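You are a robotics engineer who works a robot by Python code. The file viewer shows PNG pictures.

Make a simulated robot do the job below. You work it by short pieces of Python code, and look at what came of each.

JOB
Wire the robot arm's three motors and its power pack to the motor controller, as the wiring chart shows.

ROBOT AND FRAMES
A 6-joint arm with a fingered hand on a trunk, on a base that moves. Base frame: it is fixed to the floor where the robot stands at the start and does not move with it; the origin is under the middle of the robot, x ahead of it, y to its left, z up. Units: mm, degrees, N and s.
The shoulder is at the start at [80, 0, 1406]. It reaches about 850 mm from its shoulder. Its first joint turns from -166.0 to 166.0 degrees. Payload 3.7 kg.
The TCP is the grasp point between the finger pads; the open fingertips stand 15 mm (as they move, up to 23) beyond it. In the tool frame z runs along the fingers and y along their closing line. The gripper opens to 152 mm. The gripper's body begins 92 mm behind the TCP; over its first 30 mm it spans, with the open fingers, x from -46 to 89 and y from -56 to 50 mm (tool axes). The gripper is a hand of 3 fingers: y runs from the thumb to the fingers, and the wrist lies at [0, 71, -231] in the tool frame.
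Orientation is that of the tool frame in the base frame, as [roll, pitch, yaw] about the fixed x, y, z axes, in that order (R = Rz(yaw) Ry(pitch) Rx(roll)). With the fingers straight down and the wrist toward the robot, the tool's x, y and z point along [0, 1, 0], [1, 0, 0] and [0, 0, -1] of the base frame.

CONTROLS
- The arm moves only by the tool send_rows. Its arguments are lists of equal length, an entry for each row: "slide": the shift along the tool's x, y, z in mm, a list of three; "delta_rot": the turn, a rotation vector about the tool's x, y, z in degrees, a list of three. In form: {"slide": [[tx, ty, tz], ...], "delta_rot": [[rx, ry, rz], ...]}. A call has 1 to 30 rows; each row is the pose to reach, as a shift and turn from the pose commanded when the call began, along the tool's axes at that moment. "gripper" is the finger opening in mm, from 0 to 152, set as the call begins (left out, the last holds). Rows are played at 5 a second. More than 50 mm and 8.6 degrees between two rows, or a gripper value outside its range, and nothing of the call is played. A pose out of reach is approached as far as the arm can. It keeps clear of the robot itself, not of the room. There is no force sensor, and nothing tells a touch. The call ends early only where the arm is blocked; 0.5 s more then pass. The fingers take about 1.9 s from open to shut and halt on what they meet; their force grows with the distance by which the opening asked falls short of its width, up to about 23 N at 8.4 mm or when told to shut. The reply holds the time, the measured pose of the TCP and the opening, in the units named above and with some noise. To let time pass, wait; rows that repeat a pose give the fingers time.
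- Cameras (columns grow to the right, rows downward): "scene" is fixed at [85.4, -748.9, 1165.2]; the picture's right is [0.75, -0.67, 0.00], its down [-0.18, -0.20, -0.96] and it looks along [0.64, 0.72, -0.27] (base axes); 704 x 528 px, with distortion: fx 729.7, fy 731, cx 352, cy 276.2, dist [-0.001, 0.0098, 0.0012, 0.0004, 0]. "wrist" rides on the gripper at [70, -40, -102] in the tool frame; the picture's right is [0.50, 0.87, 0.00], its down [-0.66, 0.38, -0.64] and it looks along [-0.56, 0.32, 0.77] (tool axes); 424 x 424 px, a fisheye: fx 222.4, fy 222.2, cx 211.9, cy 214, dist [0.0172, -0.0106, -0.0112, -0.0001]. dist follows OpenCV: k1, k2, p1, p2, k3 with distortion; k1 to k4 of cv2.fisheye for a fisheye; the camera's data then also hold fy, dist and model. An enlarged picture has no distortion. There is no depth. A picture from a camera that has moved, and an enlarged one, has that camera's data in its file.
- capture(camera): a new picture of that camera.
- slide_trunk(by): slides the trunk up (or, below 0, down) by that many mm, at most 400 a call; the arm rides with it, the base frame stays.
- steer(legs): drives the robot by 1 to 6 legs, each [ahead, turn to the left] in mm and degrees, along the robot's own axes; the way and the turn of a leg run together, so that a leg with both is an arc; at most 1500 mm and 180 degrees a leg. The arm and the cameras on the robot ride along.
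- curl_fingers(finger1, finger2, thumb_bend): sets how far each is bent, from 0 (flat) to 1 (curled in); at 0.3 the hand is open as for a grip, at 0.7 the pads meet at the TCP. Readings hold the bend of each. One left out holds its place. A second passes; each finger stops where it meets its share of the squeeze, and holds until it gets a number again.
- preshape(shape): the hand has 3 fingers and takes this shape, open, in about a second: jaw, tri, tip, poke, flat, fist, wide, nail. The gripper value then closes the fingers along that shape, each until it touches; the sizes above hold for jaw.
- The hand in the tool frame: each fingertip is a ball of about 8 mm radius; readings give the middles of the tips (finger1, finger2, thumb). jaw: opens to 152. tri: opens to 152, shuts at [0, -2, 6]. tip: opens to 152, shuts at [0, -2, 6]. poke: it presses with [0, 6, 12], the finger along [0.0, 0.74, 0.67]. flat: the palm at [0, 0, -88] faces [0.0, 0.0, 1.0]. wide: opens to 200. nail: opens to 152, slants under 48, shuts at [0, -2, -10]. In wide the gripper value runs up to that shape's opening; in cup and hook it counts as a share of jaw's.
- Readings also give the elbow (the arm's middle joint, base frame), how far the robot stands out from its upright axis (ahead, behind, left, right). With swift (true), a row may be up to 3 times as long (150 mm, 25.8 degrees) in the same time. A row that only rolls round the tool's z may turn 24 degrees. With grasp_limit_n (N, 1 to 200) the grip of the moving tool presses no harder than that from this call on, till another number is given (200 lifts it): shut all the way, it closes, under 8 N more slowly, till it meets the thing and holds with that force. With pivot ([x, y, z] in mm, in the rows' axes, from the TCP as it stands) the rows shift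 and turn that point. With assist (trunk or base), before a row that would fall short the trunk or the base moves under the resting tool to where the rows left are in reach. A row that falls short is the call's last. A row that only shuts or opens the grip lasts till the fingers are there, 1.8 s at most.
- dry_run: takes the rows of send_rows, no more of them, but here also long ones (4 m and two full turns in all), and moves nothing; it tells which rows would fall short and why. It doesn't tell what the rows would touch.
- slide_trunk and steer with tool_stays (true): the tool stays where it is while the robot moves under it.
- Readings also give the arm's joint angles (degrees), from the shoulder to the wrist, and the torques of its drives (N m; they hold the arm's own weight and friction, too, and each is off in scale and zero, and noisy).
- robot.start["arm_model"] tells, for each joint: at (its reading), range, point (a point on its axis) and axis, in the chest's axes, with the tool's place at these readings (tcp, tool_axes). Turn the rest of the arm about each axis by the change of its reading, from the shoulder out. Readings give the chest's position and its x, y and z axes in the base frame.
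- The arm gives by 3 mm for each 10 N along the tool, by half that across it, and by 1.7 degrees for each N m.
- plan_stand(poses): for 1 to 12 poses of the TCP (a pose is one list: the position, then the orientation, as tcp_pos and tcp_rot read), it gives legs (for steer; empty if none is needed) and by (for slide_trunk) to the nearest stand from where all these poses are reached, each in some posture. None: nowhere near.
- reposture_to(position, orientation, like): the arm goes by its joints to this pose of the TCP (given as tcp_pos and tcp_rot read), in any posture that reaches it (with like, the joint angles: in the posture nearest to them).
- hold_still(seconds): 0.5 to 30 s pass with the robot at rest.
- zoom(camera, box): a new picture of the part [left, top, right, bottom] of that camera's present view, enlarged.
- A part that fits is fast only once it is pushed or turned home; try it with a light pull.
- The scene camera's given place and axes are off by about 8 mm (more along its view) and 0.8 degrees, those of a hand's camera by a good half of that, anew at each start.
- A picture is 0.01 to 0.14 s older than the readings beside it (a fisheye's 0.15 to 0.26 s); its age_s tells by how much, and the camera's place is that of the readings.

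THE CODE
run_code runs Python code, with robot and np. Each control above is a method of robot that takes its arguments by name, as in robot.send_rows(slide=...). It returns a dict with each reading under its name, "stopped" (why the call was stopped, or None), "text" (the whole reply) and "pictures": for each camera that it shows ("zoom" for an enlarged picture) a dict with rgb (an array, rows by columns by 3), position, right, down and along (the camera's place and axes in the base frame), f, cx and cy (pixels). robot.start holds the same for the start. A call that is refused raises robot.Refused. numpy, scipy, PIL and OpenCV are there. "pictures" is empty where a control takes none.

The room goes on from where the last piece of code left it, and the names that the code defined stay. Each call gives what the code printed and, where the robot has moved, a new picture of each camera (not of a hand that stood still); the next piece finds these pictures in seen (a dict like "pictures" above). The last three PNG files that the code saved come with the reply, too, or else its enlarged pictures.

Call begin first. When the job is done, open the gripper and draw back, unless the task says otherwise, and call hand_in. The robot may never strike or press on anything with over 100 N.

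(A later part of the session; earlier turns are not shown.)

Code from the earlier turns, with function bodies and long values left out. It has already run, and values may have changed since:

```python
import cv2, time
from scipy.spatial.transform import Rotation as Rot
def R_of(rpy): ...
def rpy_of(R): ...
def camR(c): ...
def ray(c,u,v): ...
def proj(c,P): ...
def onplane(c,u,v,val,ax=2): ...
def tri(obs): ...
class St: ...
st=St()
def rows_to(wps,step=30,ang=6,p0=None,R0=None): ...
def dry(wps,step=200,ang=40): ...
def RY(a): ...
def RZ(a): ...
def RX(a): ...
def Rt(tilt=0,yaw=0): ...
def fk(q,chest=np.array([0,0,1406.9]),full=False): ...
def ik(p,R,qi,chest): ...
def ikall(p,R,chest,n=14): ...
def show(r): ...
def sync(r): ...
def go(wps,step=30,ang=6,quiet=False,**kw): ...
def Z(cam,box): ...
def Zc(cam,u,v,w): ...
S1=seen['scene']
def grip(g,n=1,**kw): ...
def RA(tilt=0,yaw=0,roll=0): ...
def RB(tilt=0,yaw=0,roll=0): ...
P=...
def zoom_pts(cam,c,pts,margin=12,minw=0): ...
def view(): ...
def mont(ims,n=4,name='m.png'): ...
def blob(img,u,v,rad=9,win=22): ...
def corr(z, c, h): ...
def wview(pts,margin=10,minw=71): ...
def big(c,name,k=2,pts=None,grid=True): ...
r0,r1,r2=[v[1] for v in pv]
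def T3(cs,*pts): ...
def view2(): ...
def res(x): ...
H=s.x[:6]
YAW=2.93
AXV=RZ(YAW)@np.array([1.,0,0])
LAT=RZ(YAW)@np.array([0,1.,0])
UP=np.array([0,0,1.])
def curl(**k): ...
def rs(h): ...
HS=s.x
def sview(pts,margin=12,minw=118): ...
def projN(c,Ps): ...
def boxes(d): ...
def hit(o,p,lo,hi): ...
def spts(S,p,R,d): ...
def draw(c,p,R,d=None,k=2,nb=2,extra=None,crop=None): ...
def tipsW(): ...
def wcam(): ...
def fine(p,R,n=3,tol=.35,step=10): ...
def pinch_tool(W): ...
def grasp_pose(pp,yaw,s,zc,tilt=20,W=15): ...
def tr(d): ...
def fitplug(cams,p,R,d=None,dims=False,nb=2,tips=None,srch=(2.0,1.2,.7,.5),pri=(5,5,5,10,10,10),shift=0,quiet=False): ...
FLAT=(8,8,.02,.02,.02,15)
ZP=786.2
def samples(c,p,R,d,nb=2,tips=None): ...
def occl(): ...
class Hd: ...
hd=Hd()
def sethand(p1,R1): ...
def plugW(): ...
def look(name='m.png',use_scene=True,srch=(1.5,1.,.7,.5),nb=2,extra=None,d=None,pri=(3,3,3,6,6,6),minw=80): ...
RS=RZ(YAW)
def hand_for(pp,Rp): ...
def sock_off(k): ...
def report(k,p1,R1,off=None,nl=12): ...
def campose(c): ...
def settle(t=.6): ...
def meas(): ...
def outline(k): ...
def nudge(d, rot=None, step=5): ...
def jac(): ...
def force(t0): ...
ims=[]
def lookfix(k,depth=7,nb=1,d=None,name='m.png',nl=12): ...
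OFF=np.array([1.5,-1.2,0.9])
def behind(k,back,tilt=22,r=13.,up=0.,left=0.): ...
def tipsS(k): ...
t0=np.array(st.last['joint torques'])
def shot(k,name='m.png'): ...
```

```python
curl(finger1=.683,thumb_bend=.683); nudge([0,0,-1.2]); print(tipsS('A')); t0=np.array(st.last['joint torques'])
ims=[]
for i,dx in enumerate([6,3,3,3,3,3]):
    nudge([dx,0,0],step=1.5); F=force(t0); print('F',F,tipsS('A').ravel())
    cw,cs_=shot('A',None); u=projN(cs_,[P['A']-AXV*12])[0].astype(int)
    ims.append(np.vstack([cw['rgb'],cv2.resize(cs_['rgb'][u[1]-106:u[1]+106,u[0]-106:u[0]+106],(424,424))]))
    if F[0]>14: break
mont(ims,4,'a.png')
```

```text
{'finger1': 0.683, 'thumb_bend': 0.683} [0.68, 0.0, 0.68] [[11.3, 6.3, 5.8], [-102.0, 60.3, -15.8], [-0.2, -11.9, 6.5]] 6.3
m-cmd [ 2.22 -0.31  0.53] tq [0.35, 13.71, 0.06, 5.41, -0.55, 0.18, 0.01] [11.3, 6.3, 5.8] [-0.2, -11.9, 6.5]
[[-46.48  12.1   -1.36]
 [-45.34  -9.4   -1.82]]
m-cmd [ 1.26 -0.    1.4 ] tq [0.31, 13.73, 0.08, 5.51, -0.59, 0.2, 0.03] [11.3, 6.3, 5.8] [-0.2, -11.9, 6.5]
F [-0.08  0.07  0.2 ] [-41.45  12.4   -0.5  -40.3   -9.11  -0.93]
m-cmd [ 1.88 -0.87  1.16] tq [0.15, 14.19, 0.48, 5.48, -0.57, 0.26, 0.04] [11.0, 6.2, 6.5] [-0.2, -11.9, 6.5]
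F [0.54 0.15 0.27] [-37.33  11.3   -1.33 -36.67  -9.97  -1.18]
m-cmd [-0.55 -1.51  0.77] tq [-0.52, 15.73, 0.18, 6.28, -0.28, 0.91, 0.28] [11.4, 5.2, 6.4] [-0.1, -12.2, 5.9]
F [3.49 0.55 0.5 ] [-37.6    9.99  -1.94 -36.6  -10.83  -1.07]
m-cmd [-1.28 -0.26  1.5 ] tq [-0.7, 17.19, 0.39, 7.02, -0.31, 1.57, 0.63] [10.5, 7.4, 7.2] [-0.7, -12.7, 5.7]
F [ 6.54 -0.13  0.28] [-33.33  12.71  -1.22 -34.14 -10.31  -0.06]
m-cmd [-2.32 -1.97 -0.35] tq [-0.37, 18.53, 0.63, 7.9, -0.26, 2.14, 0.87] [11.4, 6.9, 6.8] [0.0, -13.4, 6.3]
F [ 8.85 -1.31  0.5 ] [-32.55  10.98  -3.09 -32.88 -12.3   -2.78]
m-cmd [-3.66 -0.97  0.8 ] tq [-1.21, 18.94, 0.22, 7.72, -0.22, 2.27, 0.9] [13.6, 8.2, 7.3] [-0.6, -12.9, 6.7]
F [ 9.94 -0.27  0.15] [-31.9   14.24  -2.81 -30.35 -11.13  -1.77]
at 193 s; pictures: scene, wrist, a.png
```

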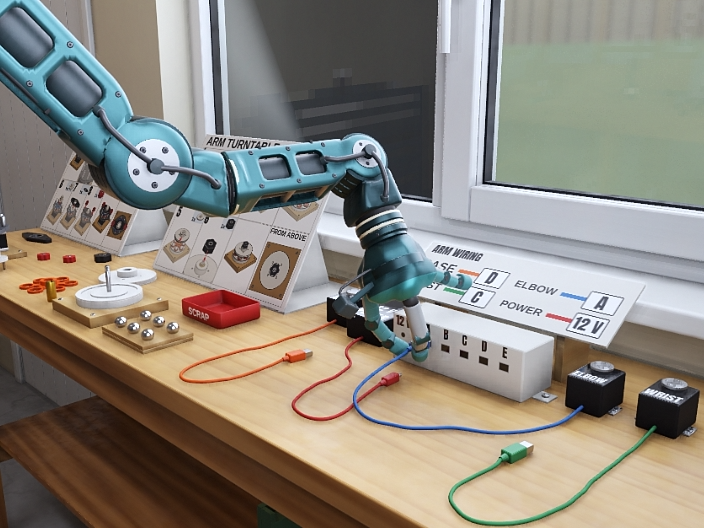

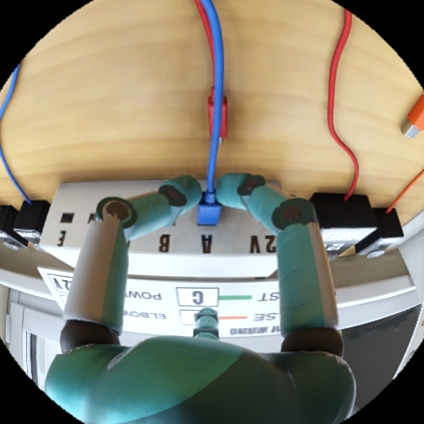

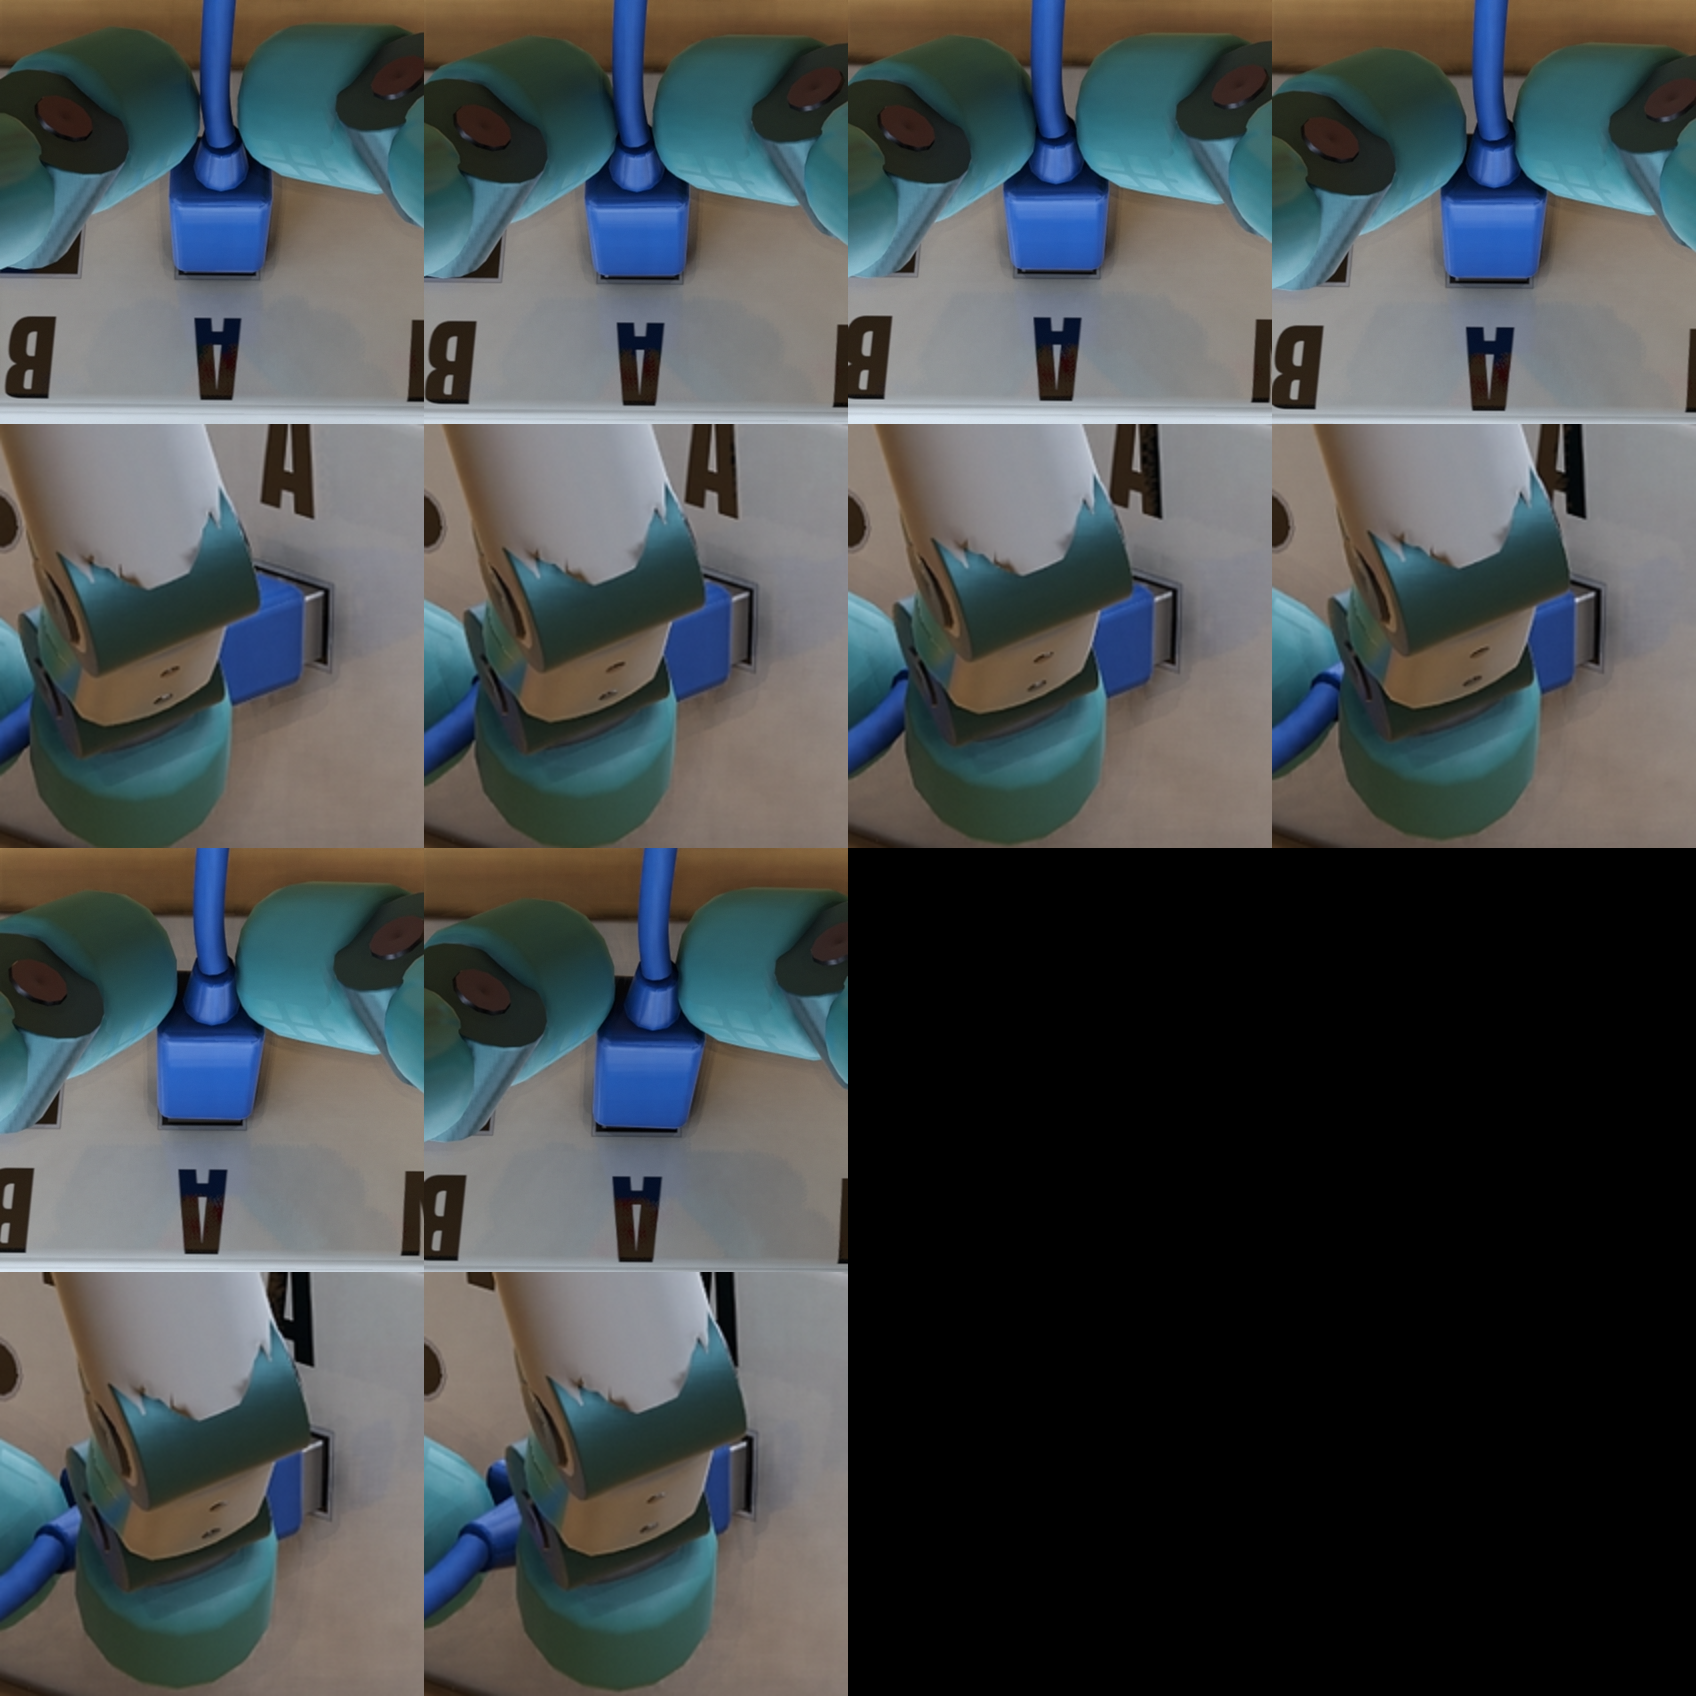

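```python
nudge([-13,-0.3,1],step=2); print(force(t0),tipsS('A').ravel())
curl(finger1=.71,thumb_bend=.71); settle(); print(force(t0),tipsS('A').ravel())
def pushseq(k,steps,fmax,up=0.1):
    ims=[]
    for dx in steps:
        nudge([dx,0,dx*up],step=1.5); F=force(t0); print('F',F,tipsS(k).ravel())
        cw,cs_=shot(k,None); u=projN(cs_,[P[k]-AXV*12])[0].astype(int)
        ims.append(np.vstack([cw['rgb'],cv2.resize(cs_['rgb'][u[1]-106:u[1]+106,u[0]-106:u[0]+106],(424,424))]))
        if F[0]>fmax: break
    mont(ims,4,'a.png')
pushseq('A',[7,4,4,4],17)
```

```text
m-cmd [ 1.14 -1.23  0.86] tq [0.32, 14.1, 0.03, 5.36, -0.64, 0.16, 0.02] [10.3, 6.0, 6.5] [-0.6, -12.9, 6.7]
[ 0.18 -0.06  0.31] [-38.63  10.11  -0.43 -38.49 -11.7   -0.71]
{'finger1': 0.71, 'thumb_bend': 0.71} [0.7, 0.0, 0.69] [[8.0, 4.8, 6.1], [-102.0, 60.3, -15.8], [-0.5, -8.1, 5.2]] 0.0
[3.06 0.63 1.67] [-38.12   7.35   0.76 -37.57  -8.08   1.86]
m-cmd [-3.72 -1.11  0.81] tq [-1.18, 18.78, 0.63, 7.8, -0.09, 2.22, 0.79] [9.7, 5.0, 5.2] [-0.5, -8.1, 5.2]
F [ 9.4  -0.06  0.58] [-37.01   9.07   1.48 -34.85  -7.37   2.21]
m-cmd [-7.96 -1.87 -1.91] tq [-2.3, 20.96, 0.32, 8.91, 0.16, 3.17, 1.1] [9.7, 5.0, 5.2] [-0.5, -8.1, 5.2]
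F [13.66  0.65  0.82] [-37.28   8.31  -0.85 -35.13  -8.13  -0.09]
!!! time_s: 201.0
tcp_pos: [742.4, -139.5, 825.3]
tcp_rot: [169.1, 17.6, 151.2]
finger_gap: 1.5
shape: fingers
bend: [0.68, 0.0, 0.7]
fingertips: [[9.6, 6.1, 7.1], [-102.0, 60.3, -15.8], [0.2, -6.9, 5.1]]
joint angles: [9.7, 33.5, 0.0, 59.0, -33.1, -87.0, -66.2]
joint torques: [-3.47, 23.57, 0.14, 10.03, 0.52, 4.09, 1.45]
elbow: [434.4, -37.6, 1075.0]
joints allow a turn about the tool's z of: [250.0, -90.0]
trunk travel left (down, up): [-701.0, 139.0]
robot x, y, heading: [142.7, -1.0, -0.2]
stands out: [719.0, 268.0, 304.0, 304.0]
chest position: [136.5, -0.7, 1341.1]
chest axes: [[1.0, -0.0003, 0.0026], [0.0003, 1.0, 0.0005], [-0.0026, -0.0005, 1.0]]
m-cmd [3.66 1.33 1.77] tq [-2.38, 21.36, 0.33, 9.87, 0.08, 3.08, 1.14] [9.6, 6.1, 7.1] [-0.1, -9.2, 7.0]
F [12.12  1.28  3.61] [-30.78  10.01  -2.06 -30.11  -8.09  -1.76]
m-cmd [0.24 1.07 0.87] tq [-2.98, 24.9, 0.36, 10.72, 0.3, 4.44, 1.63] [9.0, 5.2, 6.6] [0.9, -8.1, 5.1]
F [19.4   0.17  2.33] [-30.38   8.69  -2.03 -30.55  -6.89  -0.59]
at 203 s; pictures: scene, wrist, a.png
```

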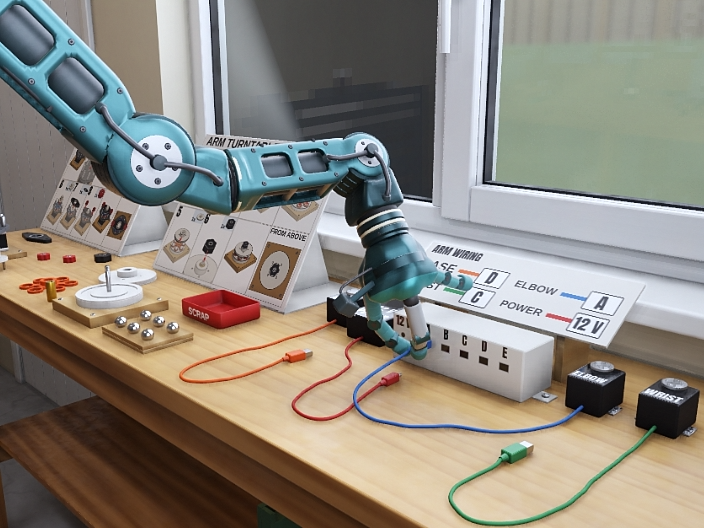

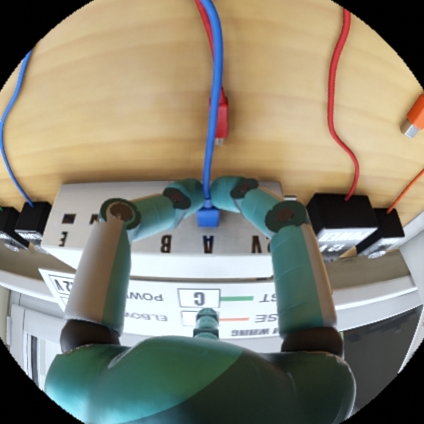

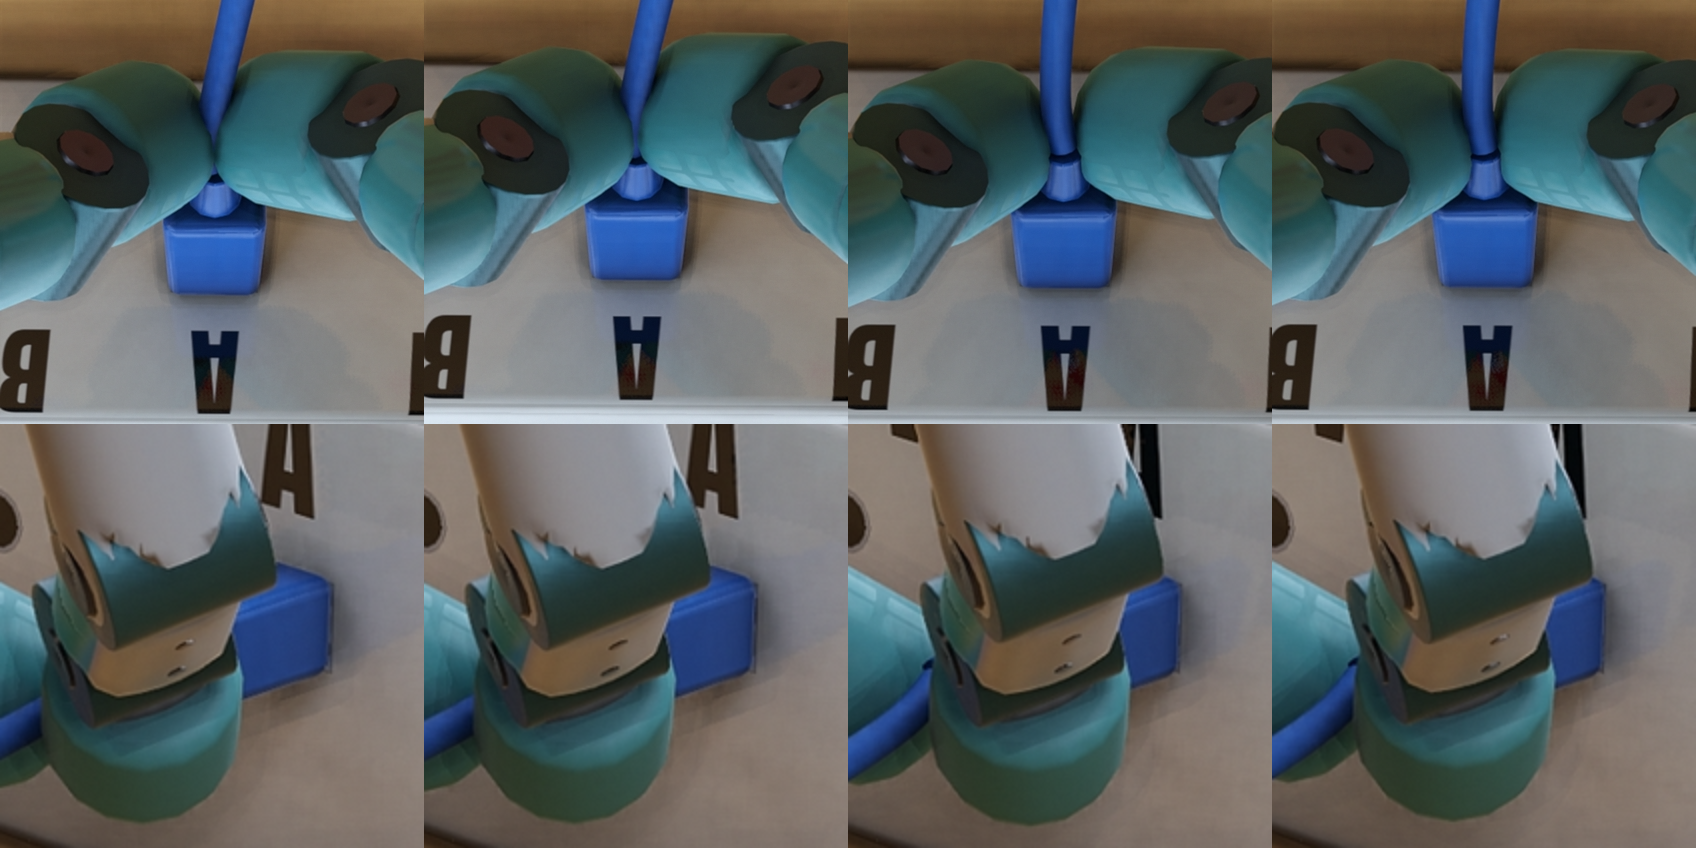

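```python
def go(wps,step=30,ang=6,quiet=False,**kw):
    if isinstance(wps,tuple): wps=[wps]
    sl,dr=rows_to(wps,step,ang)
    P0,R0=st.p.copy(),st.R.copy()
    ab=[(P0+R0@np.array(s),R0@Rot.from_rotvec(np.radians(d)).as_matrix()) for s,d in zip(sl,dr)]
    while ab:
        ch,ab=ab[:30],ab[30:]
        sl=[(st.R.T@(p-st.p)).tolist() for p,R in ch]; dr=[np.degrees(Rot.from_matrix(st.R.T@R).as_rotvec()).tolist() for p,R in ch]
        r=robot.send_rows(slide=sl,delta_rot=dr,**kw); st.last=r
        st.p,st.R=ch[-1]
        if r['stopped'] or 'out of reach' in r['text']:
            print('!!!',r['text']); sync(r); raise RuntimeError('move stopped')
    if not quiet: show(r)
    return r
st.R=RB(22,YAW)
nudge([-15,0,-1],step=3); print(force(t0),tipsS('A').ravel())
curl(finger1=.615,thumb_bend=.615)
nudge([-8,0,0],step=4); print(force(t0))
st.p=st.m[0]-OFF; print(np.degrees(Rot.from_matrix(st.m[1]@st.R.T).as_rotvec()))
go(behind('A',19,r=17,up=0),step=6,quiet=True); settle(); print(tipsS('A').ravel())
curl(finger1=.668,thumb_bend=.668); settle(); t0=np.array(st.last['joint torques']); print(tipsS('A').ravel())
for i in range(2): nudge([-2,0,0],step=1); print('F',force(t0))
shot('A')
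```

```text
m-cmd [12.88  2.01  4.18] tq [-0.53, 14.57, 0.67, 6.24, -0.4, 0.21, -0.05] [10.0, 4.7, 7.2] [-0.4, -7.8, 6.4]
[-0.83  1.9   2.96] [-33.37   9.68  -0.77 -31.08  -6.35   0.93]
{'finger1': 0.615, 'thumb_bend': 0.615} [0.61, 0.0, 0.61] [[22.1, 13.4, 5.9], [-102.0, 60.3, -15.8], [-0.5, -26.1, 5.2]] 29.4
m-cmd [12.6   1.51  4.49] tq [0.31, 13.75, 0.41, 4.94, -0.54, 0.14, 0.01] [22.1, 13.4, 5.9] [-0.5, -26.1, 5.2]
[ 0.73 -0.2  -1.03]
[0.21 0.13 0.14]
[-23.3   22.86   0.04 -23.61 -22.65   0.47]
{'finger1': 0.668, 'thumb_bend': 0.668} [0.66, 0.0, 0.66] [[13.8, 8.1, 6.0], [-102.0, 60.3, -15.8], [0.1, -15.6, 5.8]] 12.7
[-18.97  13.7    0.7  -18.95 -13.68   0.79]
m-cmd [ 2.19 -0.2   0.74] tq [1.03, 14.21, 0.35, 4.59, -0.77, -0.41, -0.15] [13.8, 8.1, 6.0] [0.1, -15.6, 5.8]
F [-3.18  0.04  0.13]
m-cmd [ 3.25 -0.9   2.06] tq [1.38, 13.41, 0.06, 4.51, -0.85, -0.72, -0.27] [13.8, 8.1, 6.0] [0.1, -15.6, 5.8]
F [-4.97 -0.02  0.53]
at 214 s; pictures: scene, wrist, m.png
```

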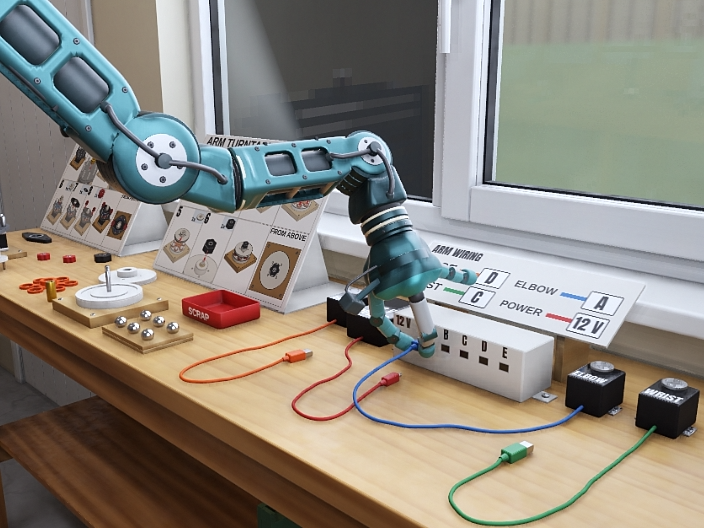

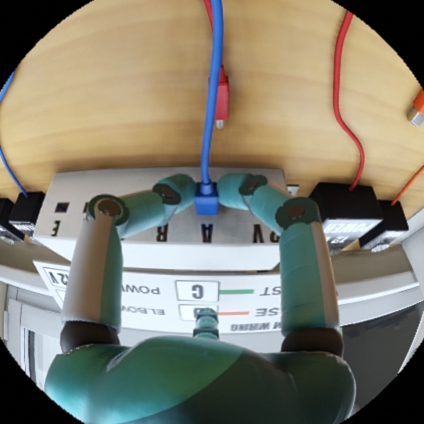

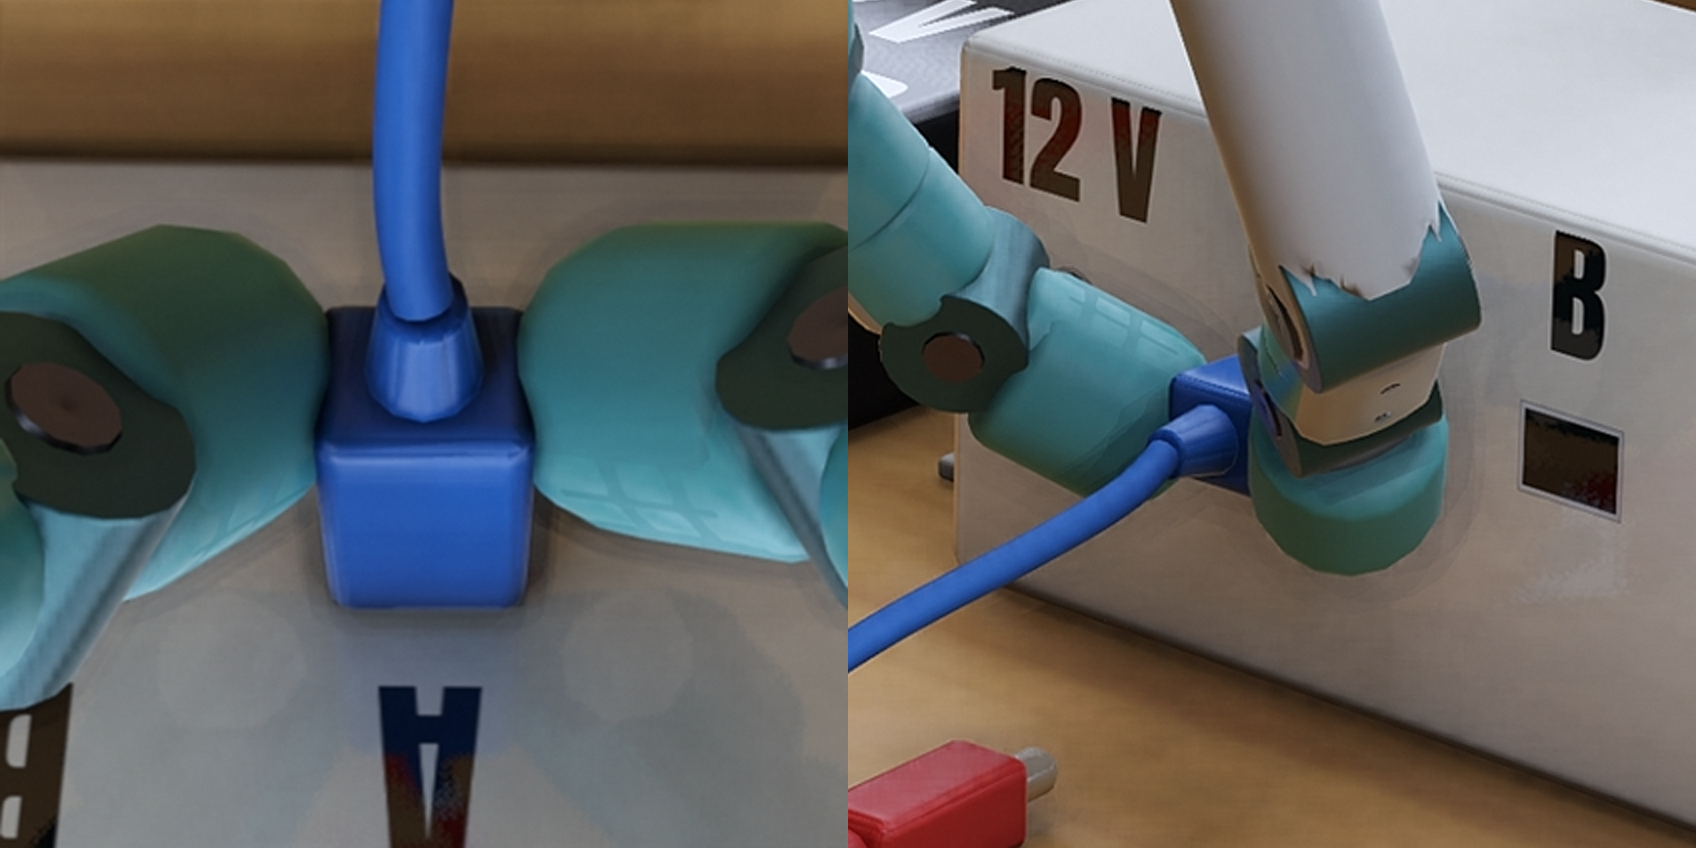

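```python
nudge([4,0,0],step=2); curl(finger1=.6,thumb_bend=.6)
go([(st.p+[-15,0,10],None),(st.p+[-40,0,60],None)],step=10,quiet=True)
go(([690,-70,885],RB(22,0))); settle()
cA=wview([[690,-70,786]],minw=230); cS=sview([[690,-70,786]],minw=230)
PO=np.array([690,0,ZP]); 
big(cA,'a.png',2); big(cS,'b.png',1.5)
```

```text
m-cmd [ 0.47 -0.37  1.78] tq [0.1, 16.83, 0.62, 6.58, -0.55, 0.88, 0.31] [13.8, 8.1, 6.0] [0.1, -15.6, 5.8]
{'finger1': 0.6, 'thumb_bend': 0.6} [0.6, 0.0, 0.6] [[23.8, 13.4, 5.7], [-102.0, 60.3, -15.8], [0.4, -27.5, 7.0]] 33.2
t 220.4 tcp [688.1, -71.6, 886.3] [168.6, 18.7, 148.0] gap 33.2 q [1.4, 22.6, 0.0, 91.3, -36.2, -109.7, -68.5] stopped None
Traceback (most recent call last):
  File "code15", line 4, in wview
    c=wcam(); cc=corr(c,c,H); z=zoom_pts('wrist',cc,pts,margin,minw); o=corr(z,c,H); o['raw']=(z,c); return o
                                ~~~~~~~~^^^^^^^^^^^^^^^^^^^^^^^^^^^^
  File "code13", line 10, in zoom_pts
    return Zc(cam,m[0],m[1],w)
  File "code7", line 6, in Zc
    return Z(cam,[u-w/2,v-w/2,u+w/2,v+w/2])
  File "code7", line 3, in Z
    r=robot.zoom(camera=cam,box=[int(round(b)) for b in box]); return r['pictures']['zoom']
Refused: -5 is not a number from 0 to 424
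at 221 s; pictures: scene, wrist
```

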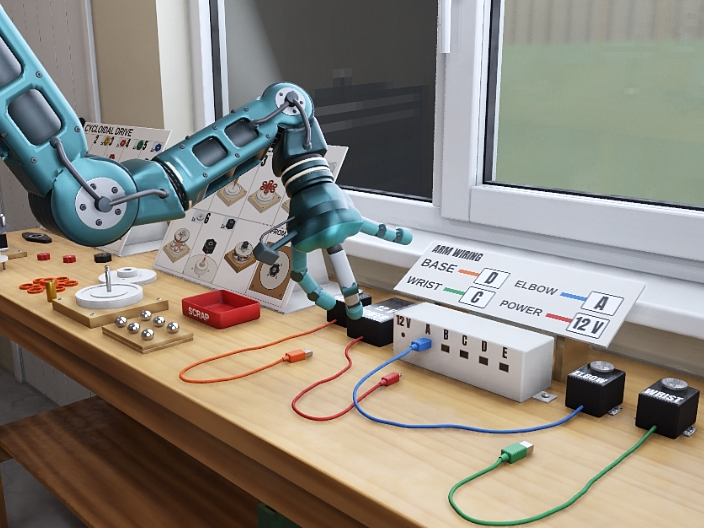

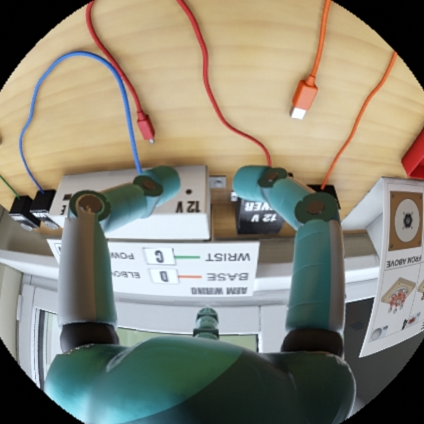

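```python
def Zc(cam,u,v,w):
    if cam=='scene':
        h=w*.75;u=np.clip(u,w/2,704-w/2);v=np.clip(v,h/2,528-h/2); return Z(cam,[u-w/2,v-h/2,u+w/2,v+h/2])
    u=np.clip(u,w/2,424-w/2);v=np.clip(v,w/2,424-w/2); return Z(cam,[u-w/2,v-w/2,u+w/2,v+w/2])
Sc=corr(S1,S1,HS)
def clen(pts): X=np.array([onplane(Sc,*p,783) for p in pts]); return X,np.linalg.norm(np.diff(X,axis=0),axis=1).sum()
X,L=clen([(335,321),(310,331),(270,343),(230,354),(195,363),(181,373),(186,381),(215,381),(250,372),(283,360)]);print('orange',L);print(X)
X,L=clen([(361,338),(348,349),(350,364),(330,377),(305,389),(293,405),(303,417),(325,419),(350,408),(380,385)]);print('red',L);print(X)
X,L=clen([(654,429),(630,449),(600,475),(570,502),(525,521),(480,523),(455,507),(452,490),(475,476),(500,462)]);print('green',L);print(X)
c=wcam();cc=corr(c,c,H)
po=onplane(cc,299,109,790);po[2]=ZP; print(po,onplane(cc,310,87,790))
cw=wview([po-[8,0,0]],minw=72);cs_=sview([po])
po,Ro,_=fitplug([cw,cs_],po,RZ(-12),pri=FLAT,srch=(4,3,2,1.2,.7,.5),shift=.5)
DR=np.array([24.5,9.8,9.8,9,5,5])
pr=np.array([724,-132,785.8]);cw2=wview([pr-[8,0,0]],minw=72);cs2=sview([pr])
pr,Rr,DRf=fitplug([cw2,cs2]+[corr(*r['raw'],H) for r in(r0,r1,r2)],pr,RZ(4),d=DR,nb=1,dims=True,pri=FLAT,srch=(3,2,1.2,.7,.5),shift=.7)
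mont([draw(cw,po,Ro,crop=600),draw(cs_,po,Ro,crop=600),draw(cw2,pr,Rr,DRf,nb=1,crop=600),draw(cs2,pr,Rr,DRf,nb=1,crop=600)],2)
```

```text
orange 473.3009282823017
[[812.93  97.22 783.  ]
 [752.97  86.82 783.  ]
 [675.99  85.27 783.  ]
 [607.77  87.16 783.  ]
 [553.53  90.7  783.  ]
 [521.68  72.24 783.  ]
 [513.26  44.32 783.  ]
 [541.1   19.19 783.  ]
 [591.66  13.7  783.  ]
 [649.97  18.56 783.  ]]
red 433.94301307482556
[[ 790.36   11.04  783.  ]
 [ 745.23  -10.18  783.  ]
 [ 709.34  -54.56  783.  ]
 [ 659.98  -70.4   783.  ]
 [ 611.95  -78.33  783.  ]
 [ 572.36 -105.1   783.  ]
 [ 561.43 -138.22  783.  ]
 [ 577.04 -159.15  783.  ]
 [ 617.64 -156.9   783.  ]
 [ 690.76 -132.64  783.  ]]
green 432.05309599099957
[[ 834.55 -423.39  783.  ]
 [ 771.83 -428.06  783.  ]
 [ 700.61 -434.21  783.  ]
 [ 636.68 -440.5   783.  ]
 [ 580.6  -430.34  783.  ]
 [ 548.57 -405.62  783.  ]
 [ 551.26 -374.77  783.  ]
 [ 571.03 -354.35  783.  ]
 [ 607.24 -352.98  783.  ]
 [ 647.6  -352.88  783.  ]]
[679.48   8.34 786.2 ] [654.96  11.75 790.  ]
fit p [679.14  10.24 786.2 ] rpy [ 0.    0.   -5.63]  n 207 med 0.15 [-0.08 -0.45 -0.57 -0.34]
fit p [ 721.41 -131.92  785.8 ] rpy [-0.   -0.    6.15] ('dims', array([24.6 , 10.23,  9.09,  9.  ,  5.  ,  5.  ])) n 280 med 0.06 [ 0.47 -0.46 -0.5  -0.33 -0.42  0.66 -0.7  -0.21 -0.45 -0.66]
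at 221 s; pictures: m.png
```

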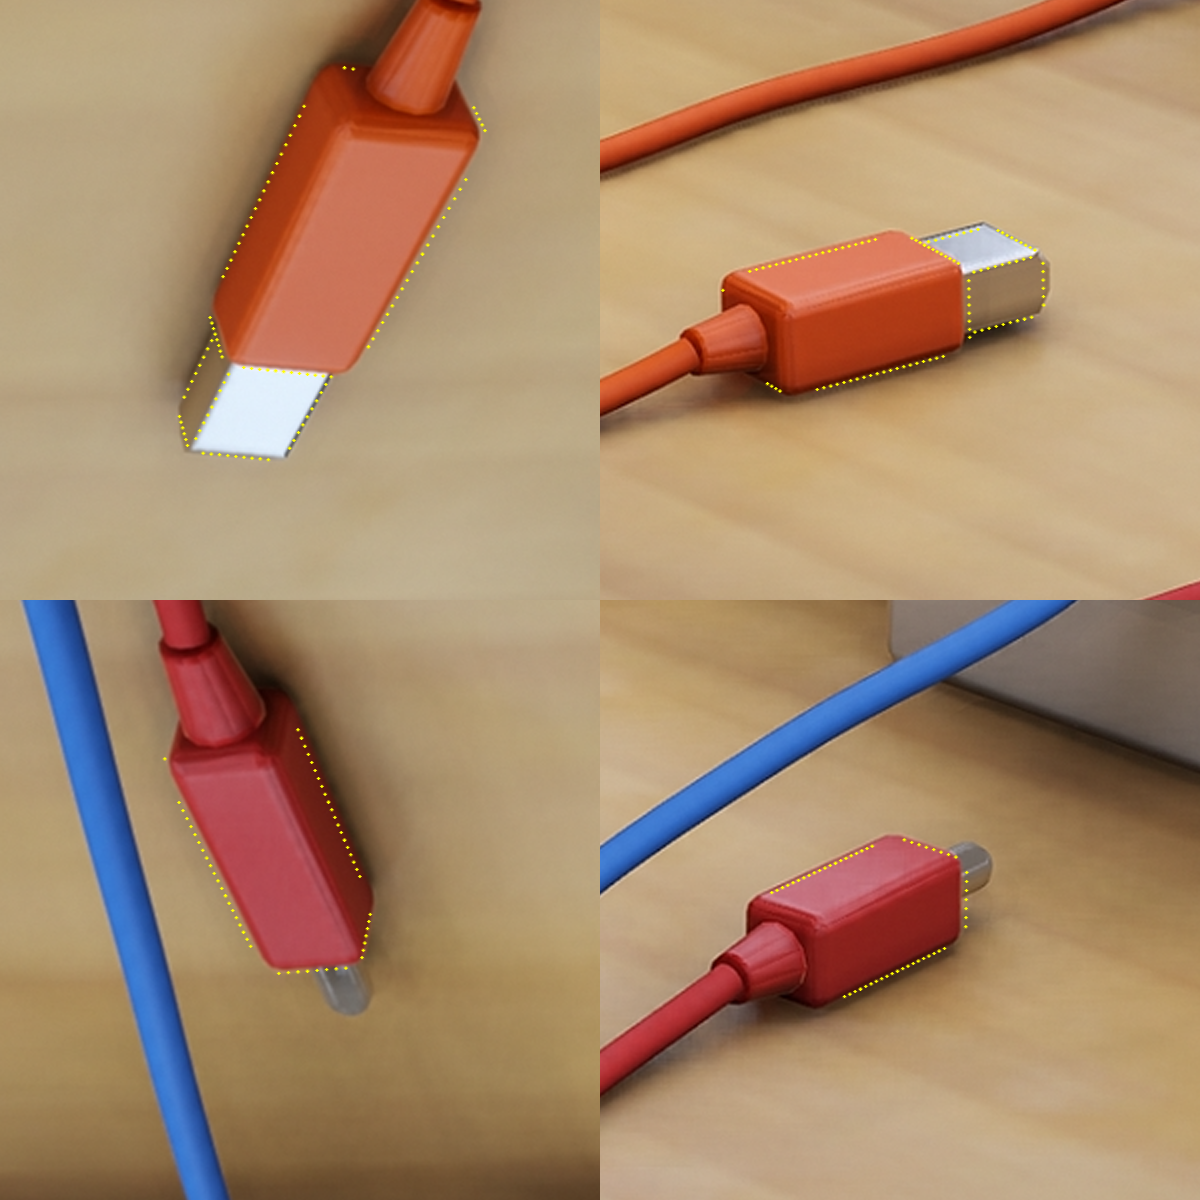

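```python
DR=np.array([24.6,10.2,9.4,9,5,5])
def hover(pp,yaw,s,W,d,nb,tilt=25,zc=789.3,h=22,b=.615,name='m.png'):
    pg,Rg=grasp_pose(pp,yaw,s,zc,tilt,W); go((pg+[0,0,h]-OFF,Rg),step=10,quiet=True); settle()
    cw=wview([pp-RZ(yaw)@[8,0,0]],minw=90)
    p1,R1,_=fitplug([cw],pp,RZ(yaw),d=d,nb=nb,pri=(2,2,.02,.02,.02,3),srch=(2,1.2,.7,.5),tips=occl())
    print('m-cmd',st.m[0]-st.p); mont([draw(cw,p1,R1,d,nb=nb,extra=tipsW())],1,name); return p1,rpy_of(R1)[2]
curl(finger1=.615,thumb_bend=.615)
pg,Rg=grasp_pose(pr,6.15,17,789.3,25,10.5)
go((pg+[0,0,70]-OFF,Rg),quiet=True)
p1,y1=hover(pr,6.15,17,10.5,DR,1,h=45)
```

```text
{'finger1': 0.615, 'thumb_bend': 0.615} [0.61, 0.0, 0.61] [[21.7, 12.9, 6.2], [-102.0, 60.3, -15.8], [0.7, -25.8, 6.3]] 29.6
fit p [ 721.31 -132.23  785.8 ] rpy [-0.    0.    6.01]  n 43 med 0.05 
m-cmd [-0.04 -1.57  1.91]
at 225 s; pictures: scene, wrist, m.png
```

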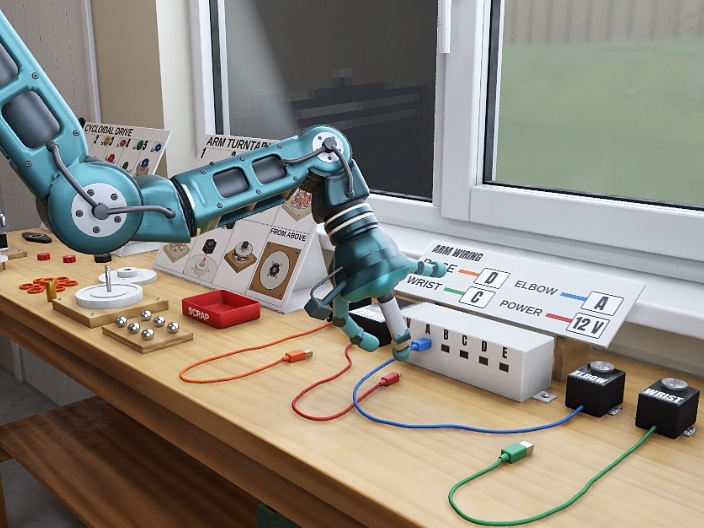

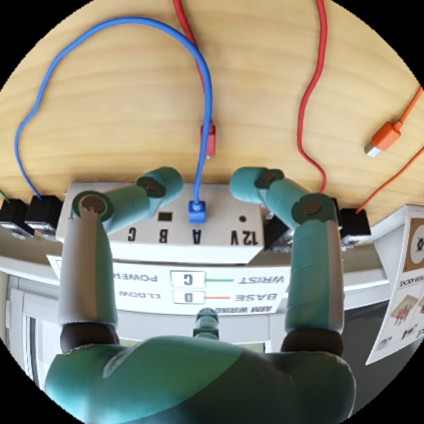

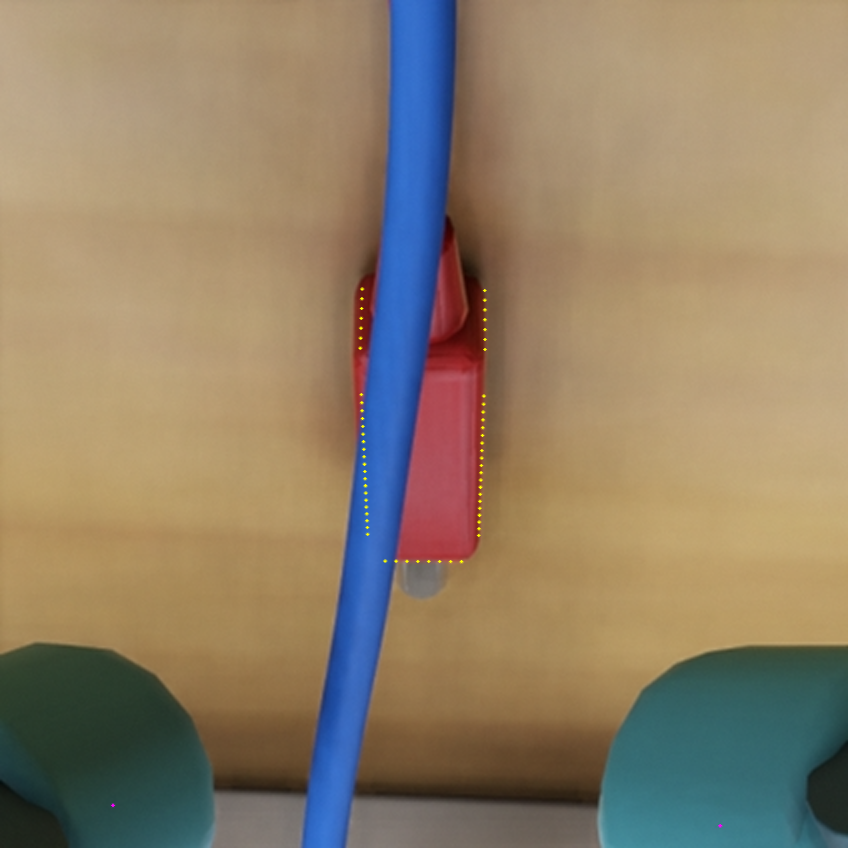

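```python
def descend(pg,Rg,bnear,fz=1.5,zs=(1.5,0,-1.5,-3)):
    go((pg+[0,0,8]-OFF,Rg),step=6,quiet=True); settle()
    e=pg+[0,0,8]-st.m[0]; print('err',e); e[2]=0; base=pg-OFF+e*.7
    curl(finger1=bnear,thumb_bend=bnear)
    go((base+[0,0,5],Rg),quiet=True); settle(); t0=np.array(st.last['joint torques'])
    for dz in zs:
        go((base+[0,0,dz],Rg),quiet=True); settle(); F=force(t0); print(dz,'F',F,tipsW().ravel())
        if F[2]<-fz: break
    return t0
pg,Rg=grasp_pose(p1,y1,17,789.3,25,10.5)
t0=descend(pg,Rg,.64)
cw=wview([p1-[8,0,0]],minw=100); cs_=sview([p1]); mont([big(cw,None,1.5),big(cs_,None,1.2)],2)
```

```text
err [ 1.17 -0.64 -1.06]
{'finger1': 0.64, 'thumb_bend': 0.64} [0.64, 0.0, 0.64] [[17.0, 10.1, 6.6], [-102.0, 60.3, -15.8], [0.1, -20.3, 6.0]] 19.4
1.5 F [ 0.68 -0.73 -1.45] [ 701.4  -118.43  793.07  808.99 -122.94  867.82  704.47 -153.08  793.24]
0 F [ 0.64 -0.85 -4.39] [ 701.31 -118.57  793.03  808.8  -122.95  867.9   704.25 -152.16  793.62]
at 231 s; pictures: scene, wrist, m.png
```

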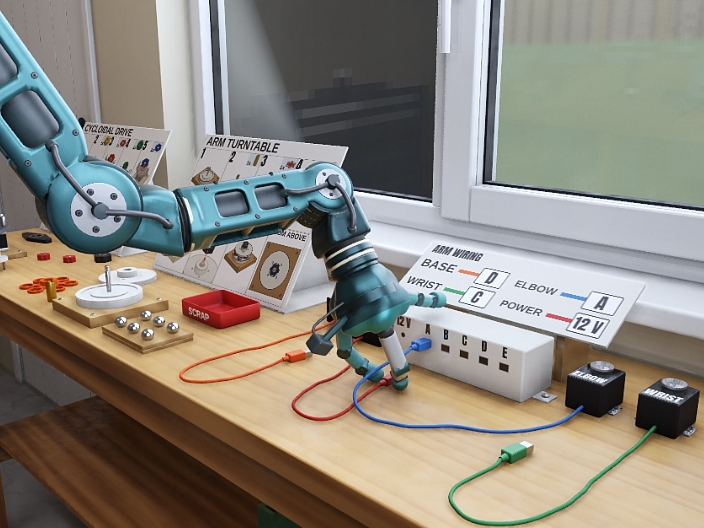

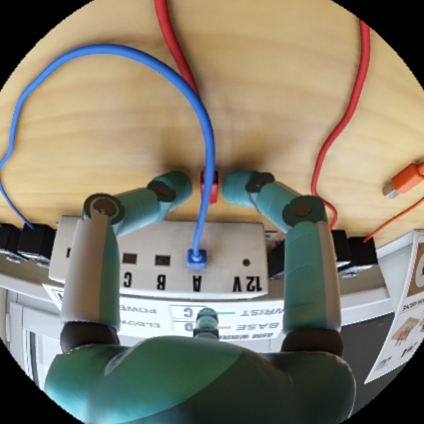

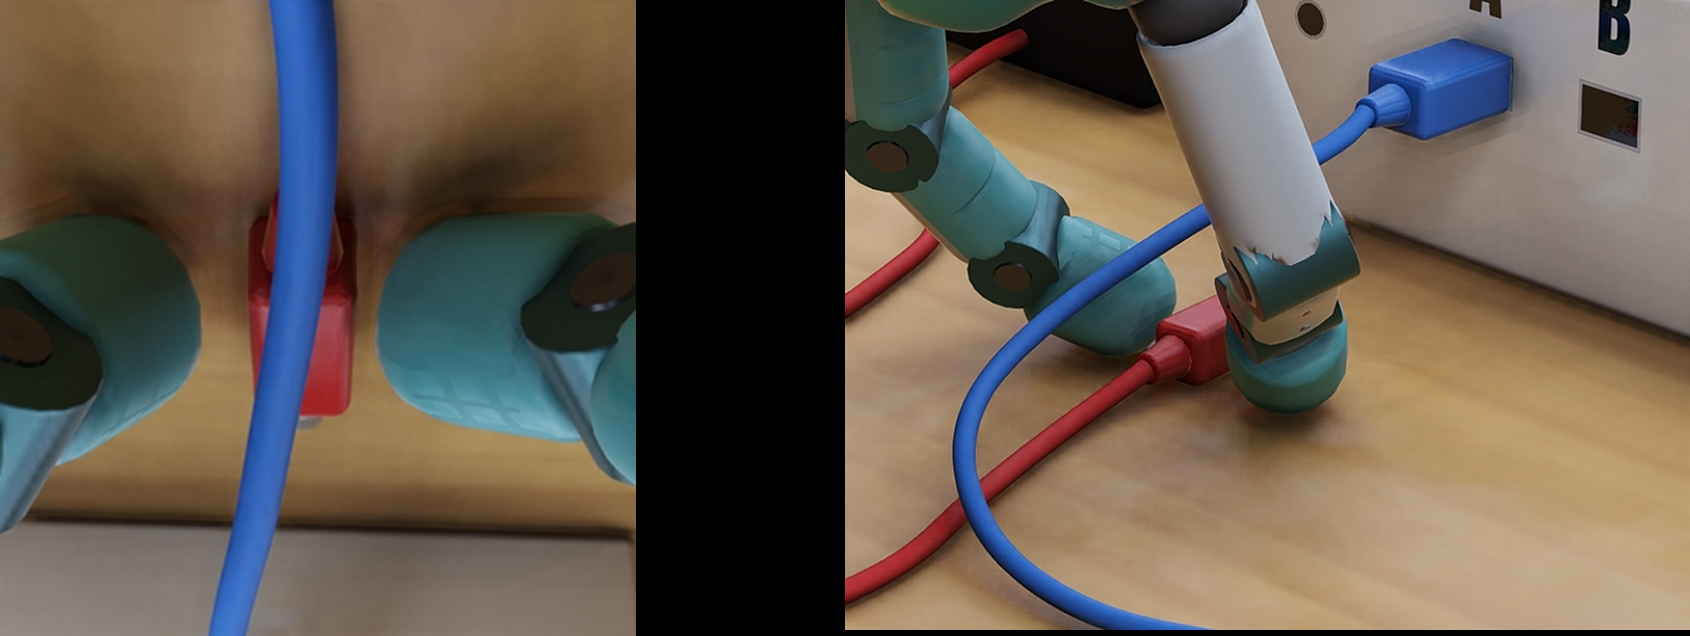

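```python
ims=[]
for b in (.662,.675,.688):
    curl(finger1=b,thumb_bend=b); settle(); print('   F',force(t0),tipsW()[[0,2]].ravel())
    ims.append(wview([p1-[8,0,0]],minw=100)['rgb'])
go((st.p+[0,0,8],None),step=3,quiet=True); settle(); print('   F',force(t0),tipsW()[[0,2]].ravel())
ims.append(wview([p1-[8,0,-6]],minw=100)['rgb']); mont(ims,4); big(sview([p1]),'a.png',1.2)
```

```text
{'finger1': 0.662, 'thumb_bend': 0.662} [0.67, 0.0, 0.62] [[12.1, 6.7, 6.5], [-102.0, 60.3, -15.8], [0.3, -19.4, 2.8]] 13.7
   F [-0.05  0.76 -2.24] [ 702.41 -120.11  791.28  709.15 -144.4   790.93]
{'finger1': 0.675, 'thumb_bend': 0.675} [0.7, 0.0, 0.63] [[6.6, 4.3, 4.8], [-102.0, 60.3, -15.8], [0.3, -19.2, 3.8]] 9.9
   F [-1.27  1.15 -1.57] [ 704.2  -121.64  791.61  706.34 -148.78  793.6 ]
{'finger1': 0.688, 'thumb_bend': 0.688} [0.69, 0.0, 0.64] [[9.4, 4.4, 7.0], [-102.0, 60.3, -15.8], [0.3, -16.0, 3.4]] 8.7
   F [-1.07 -0.14  1.56] [ 704.75 -125.48  789.95  703.56 -147.97  792.14]
   F [ 1.77 -1.01 -1.91] [ 705.53 -125.69  798.19  704.33 -148.18  800.37]
at 239 s; pictures: scene, wrist, m.png, a.png
```

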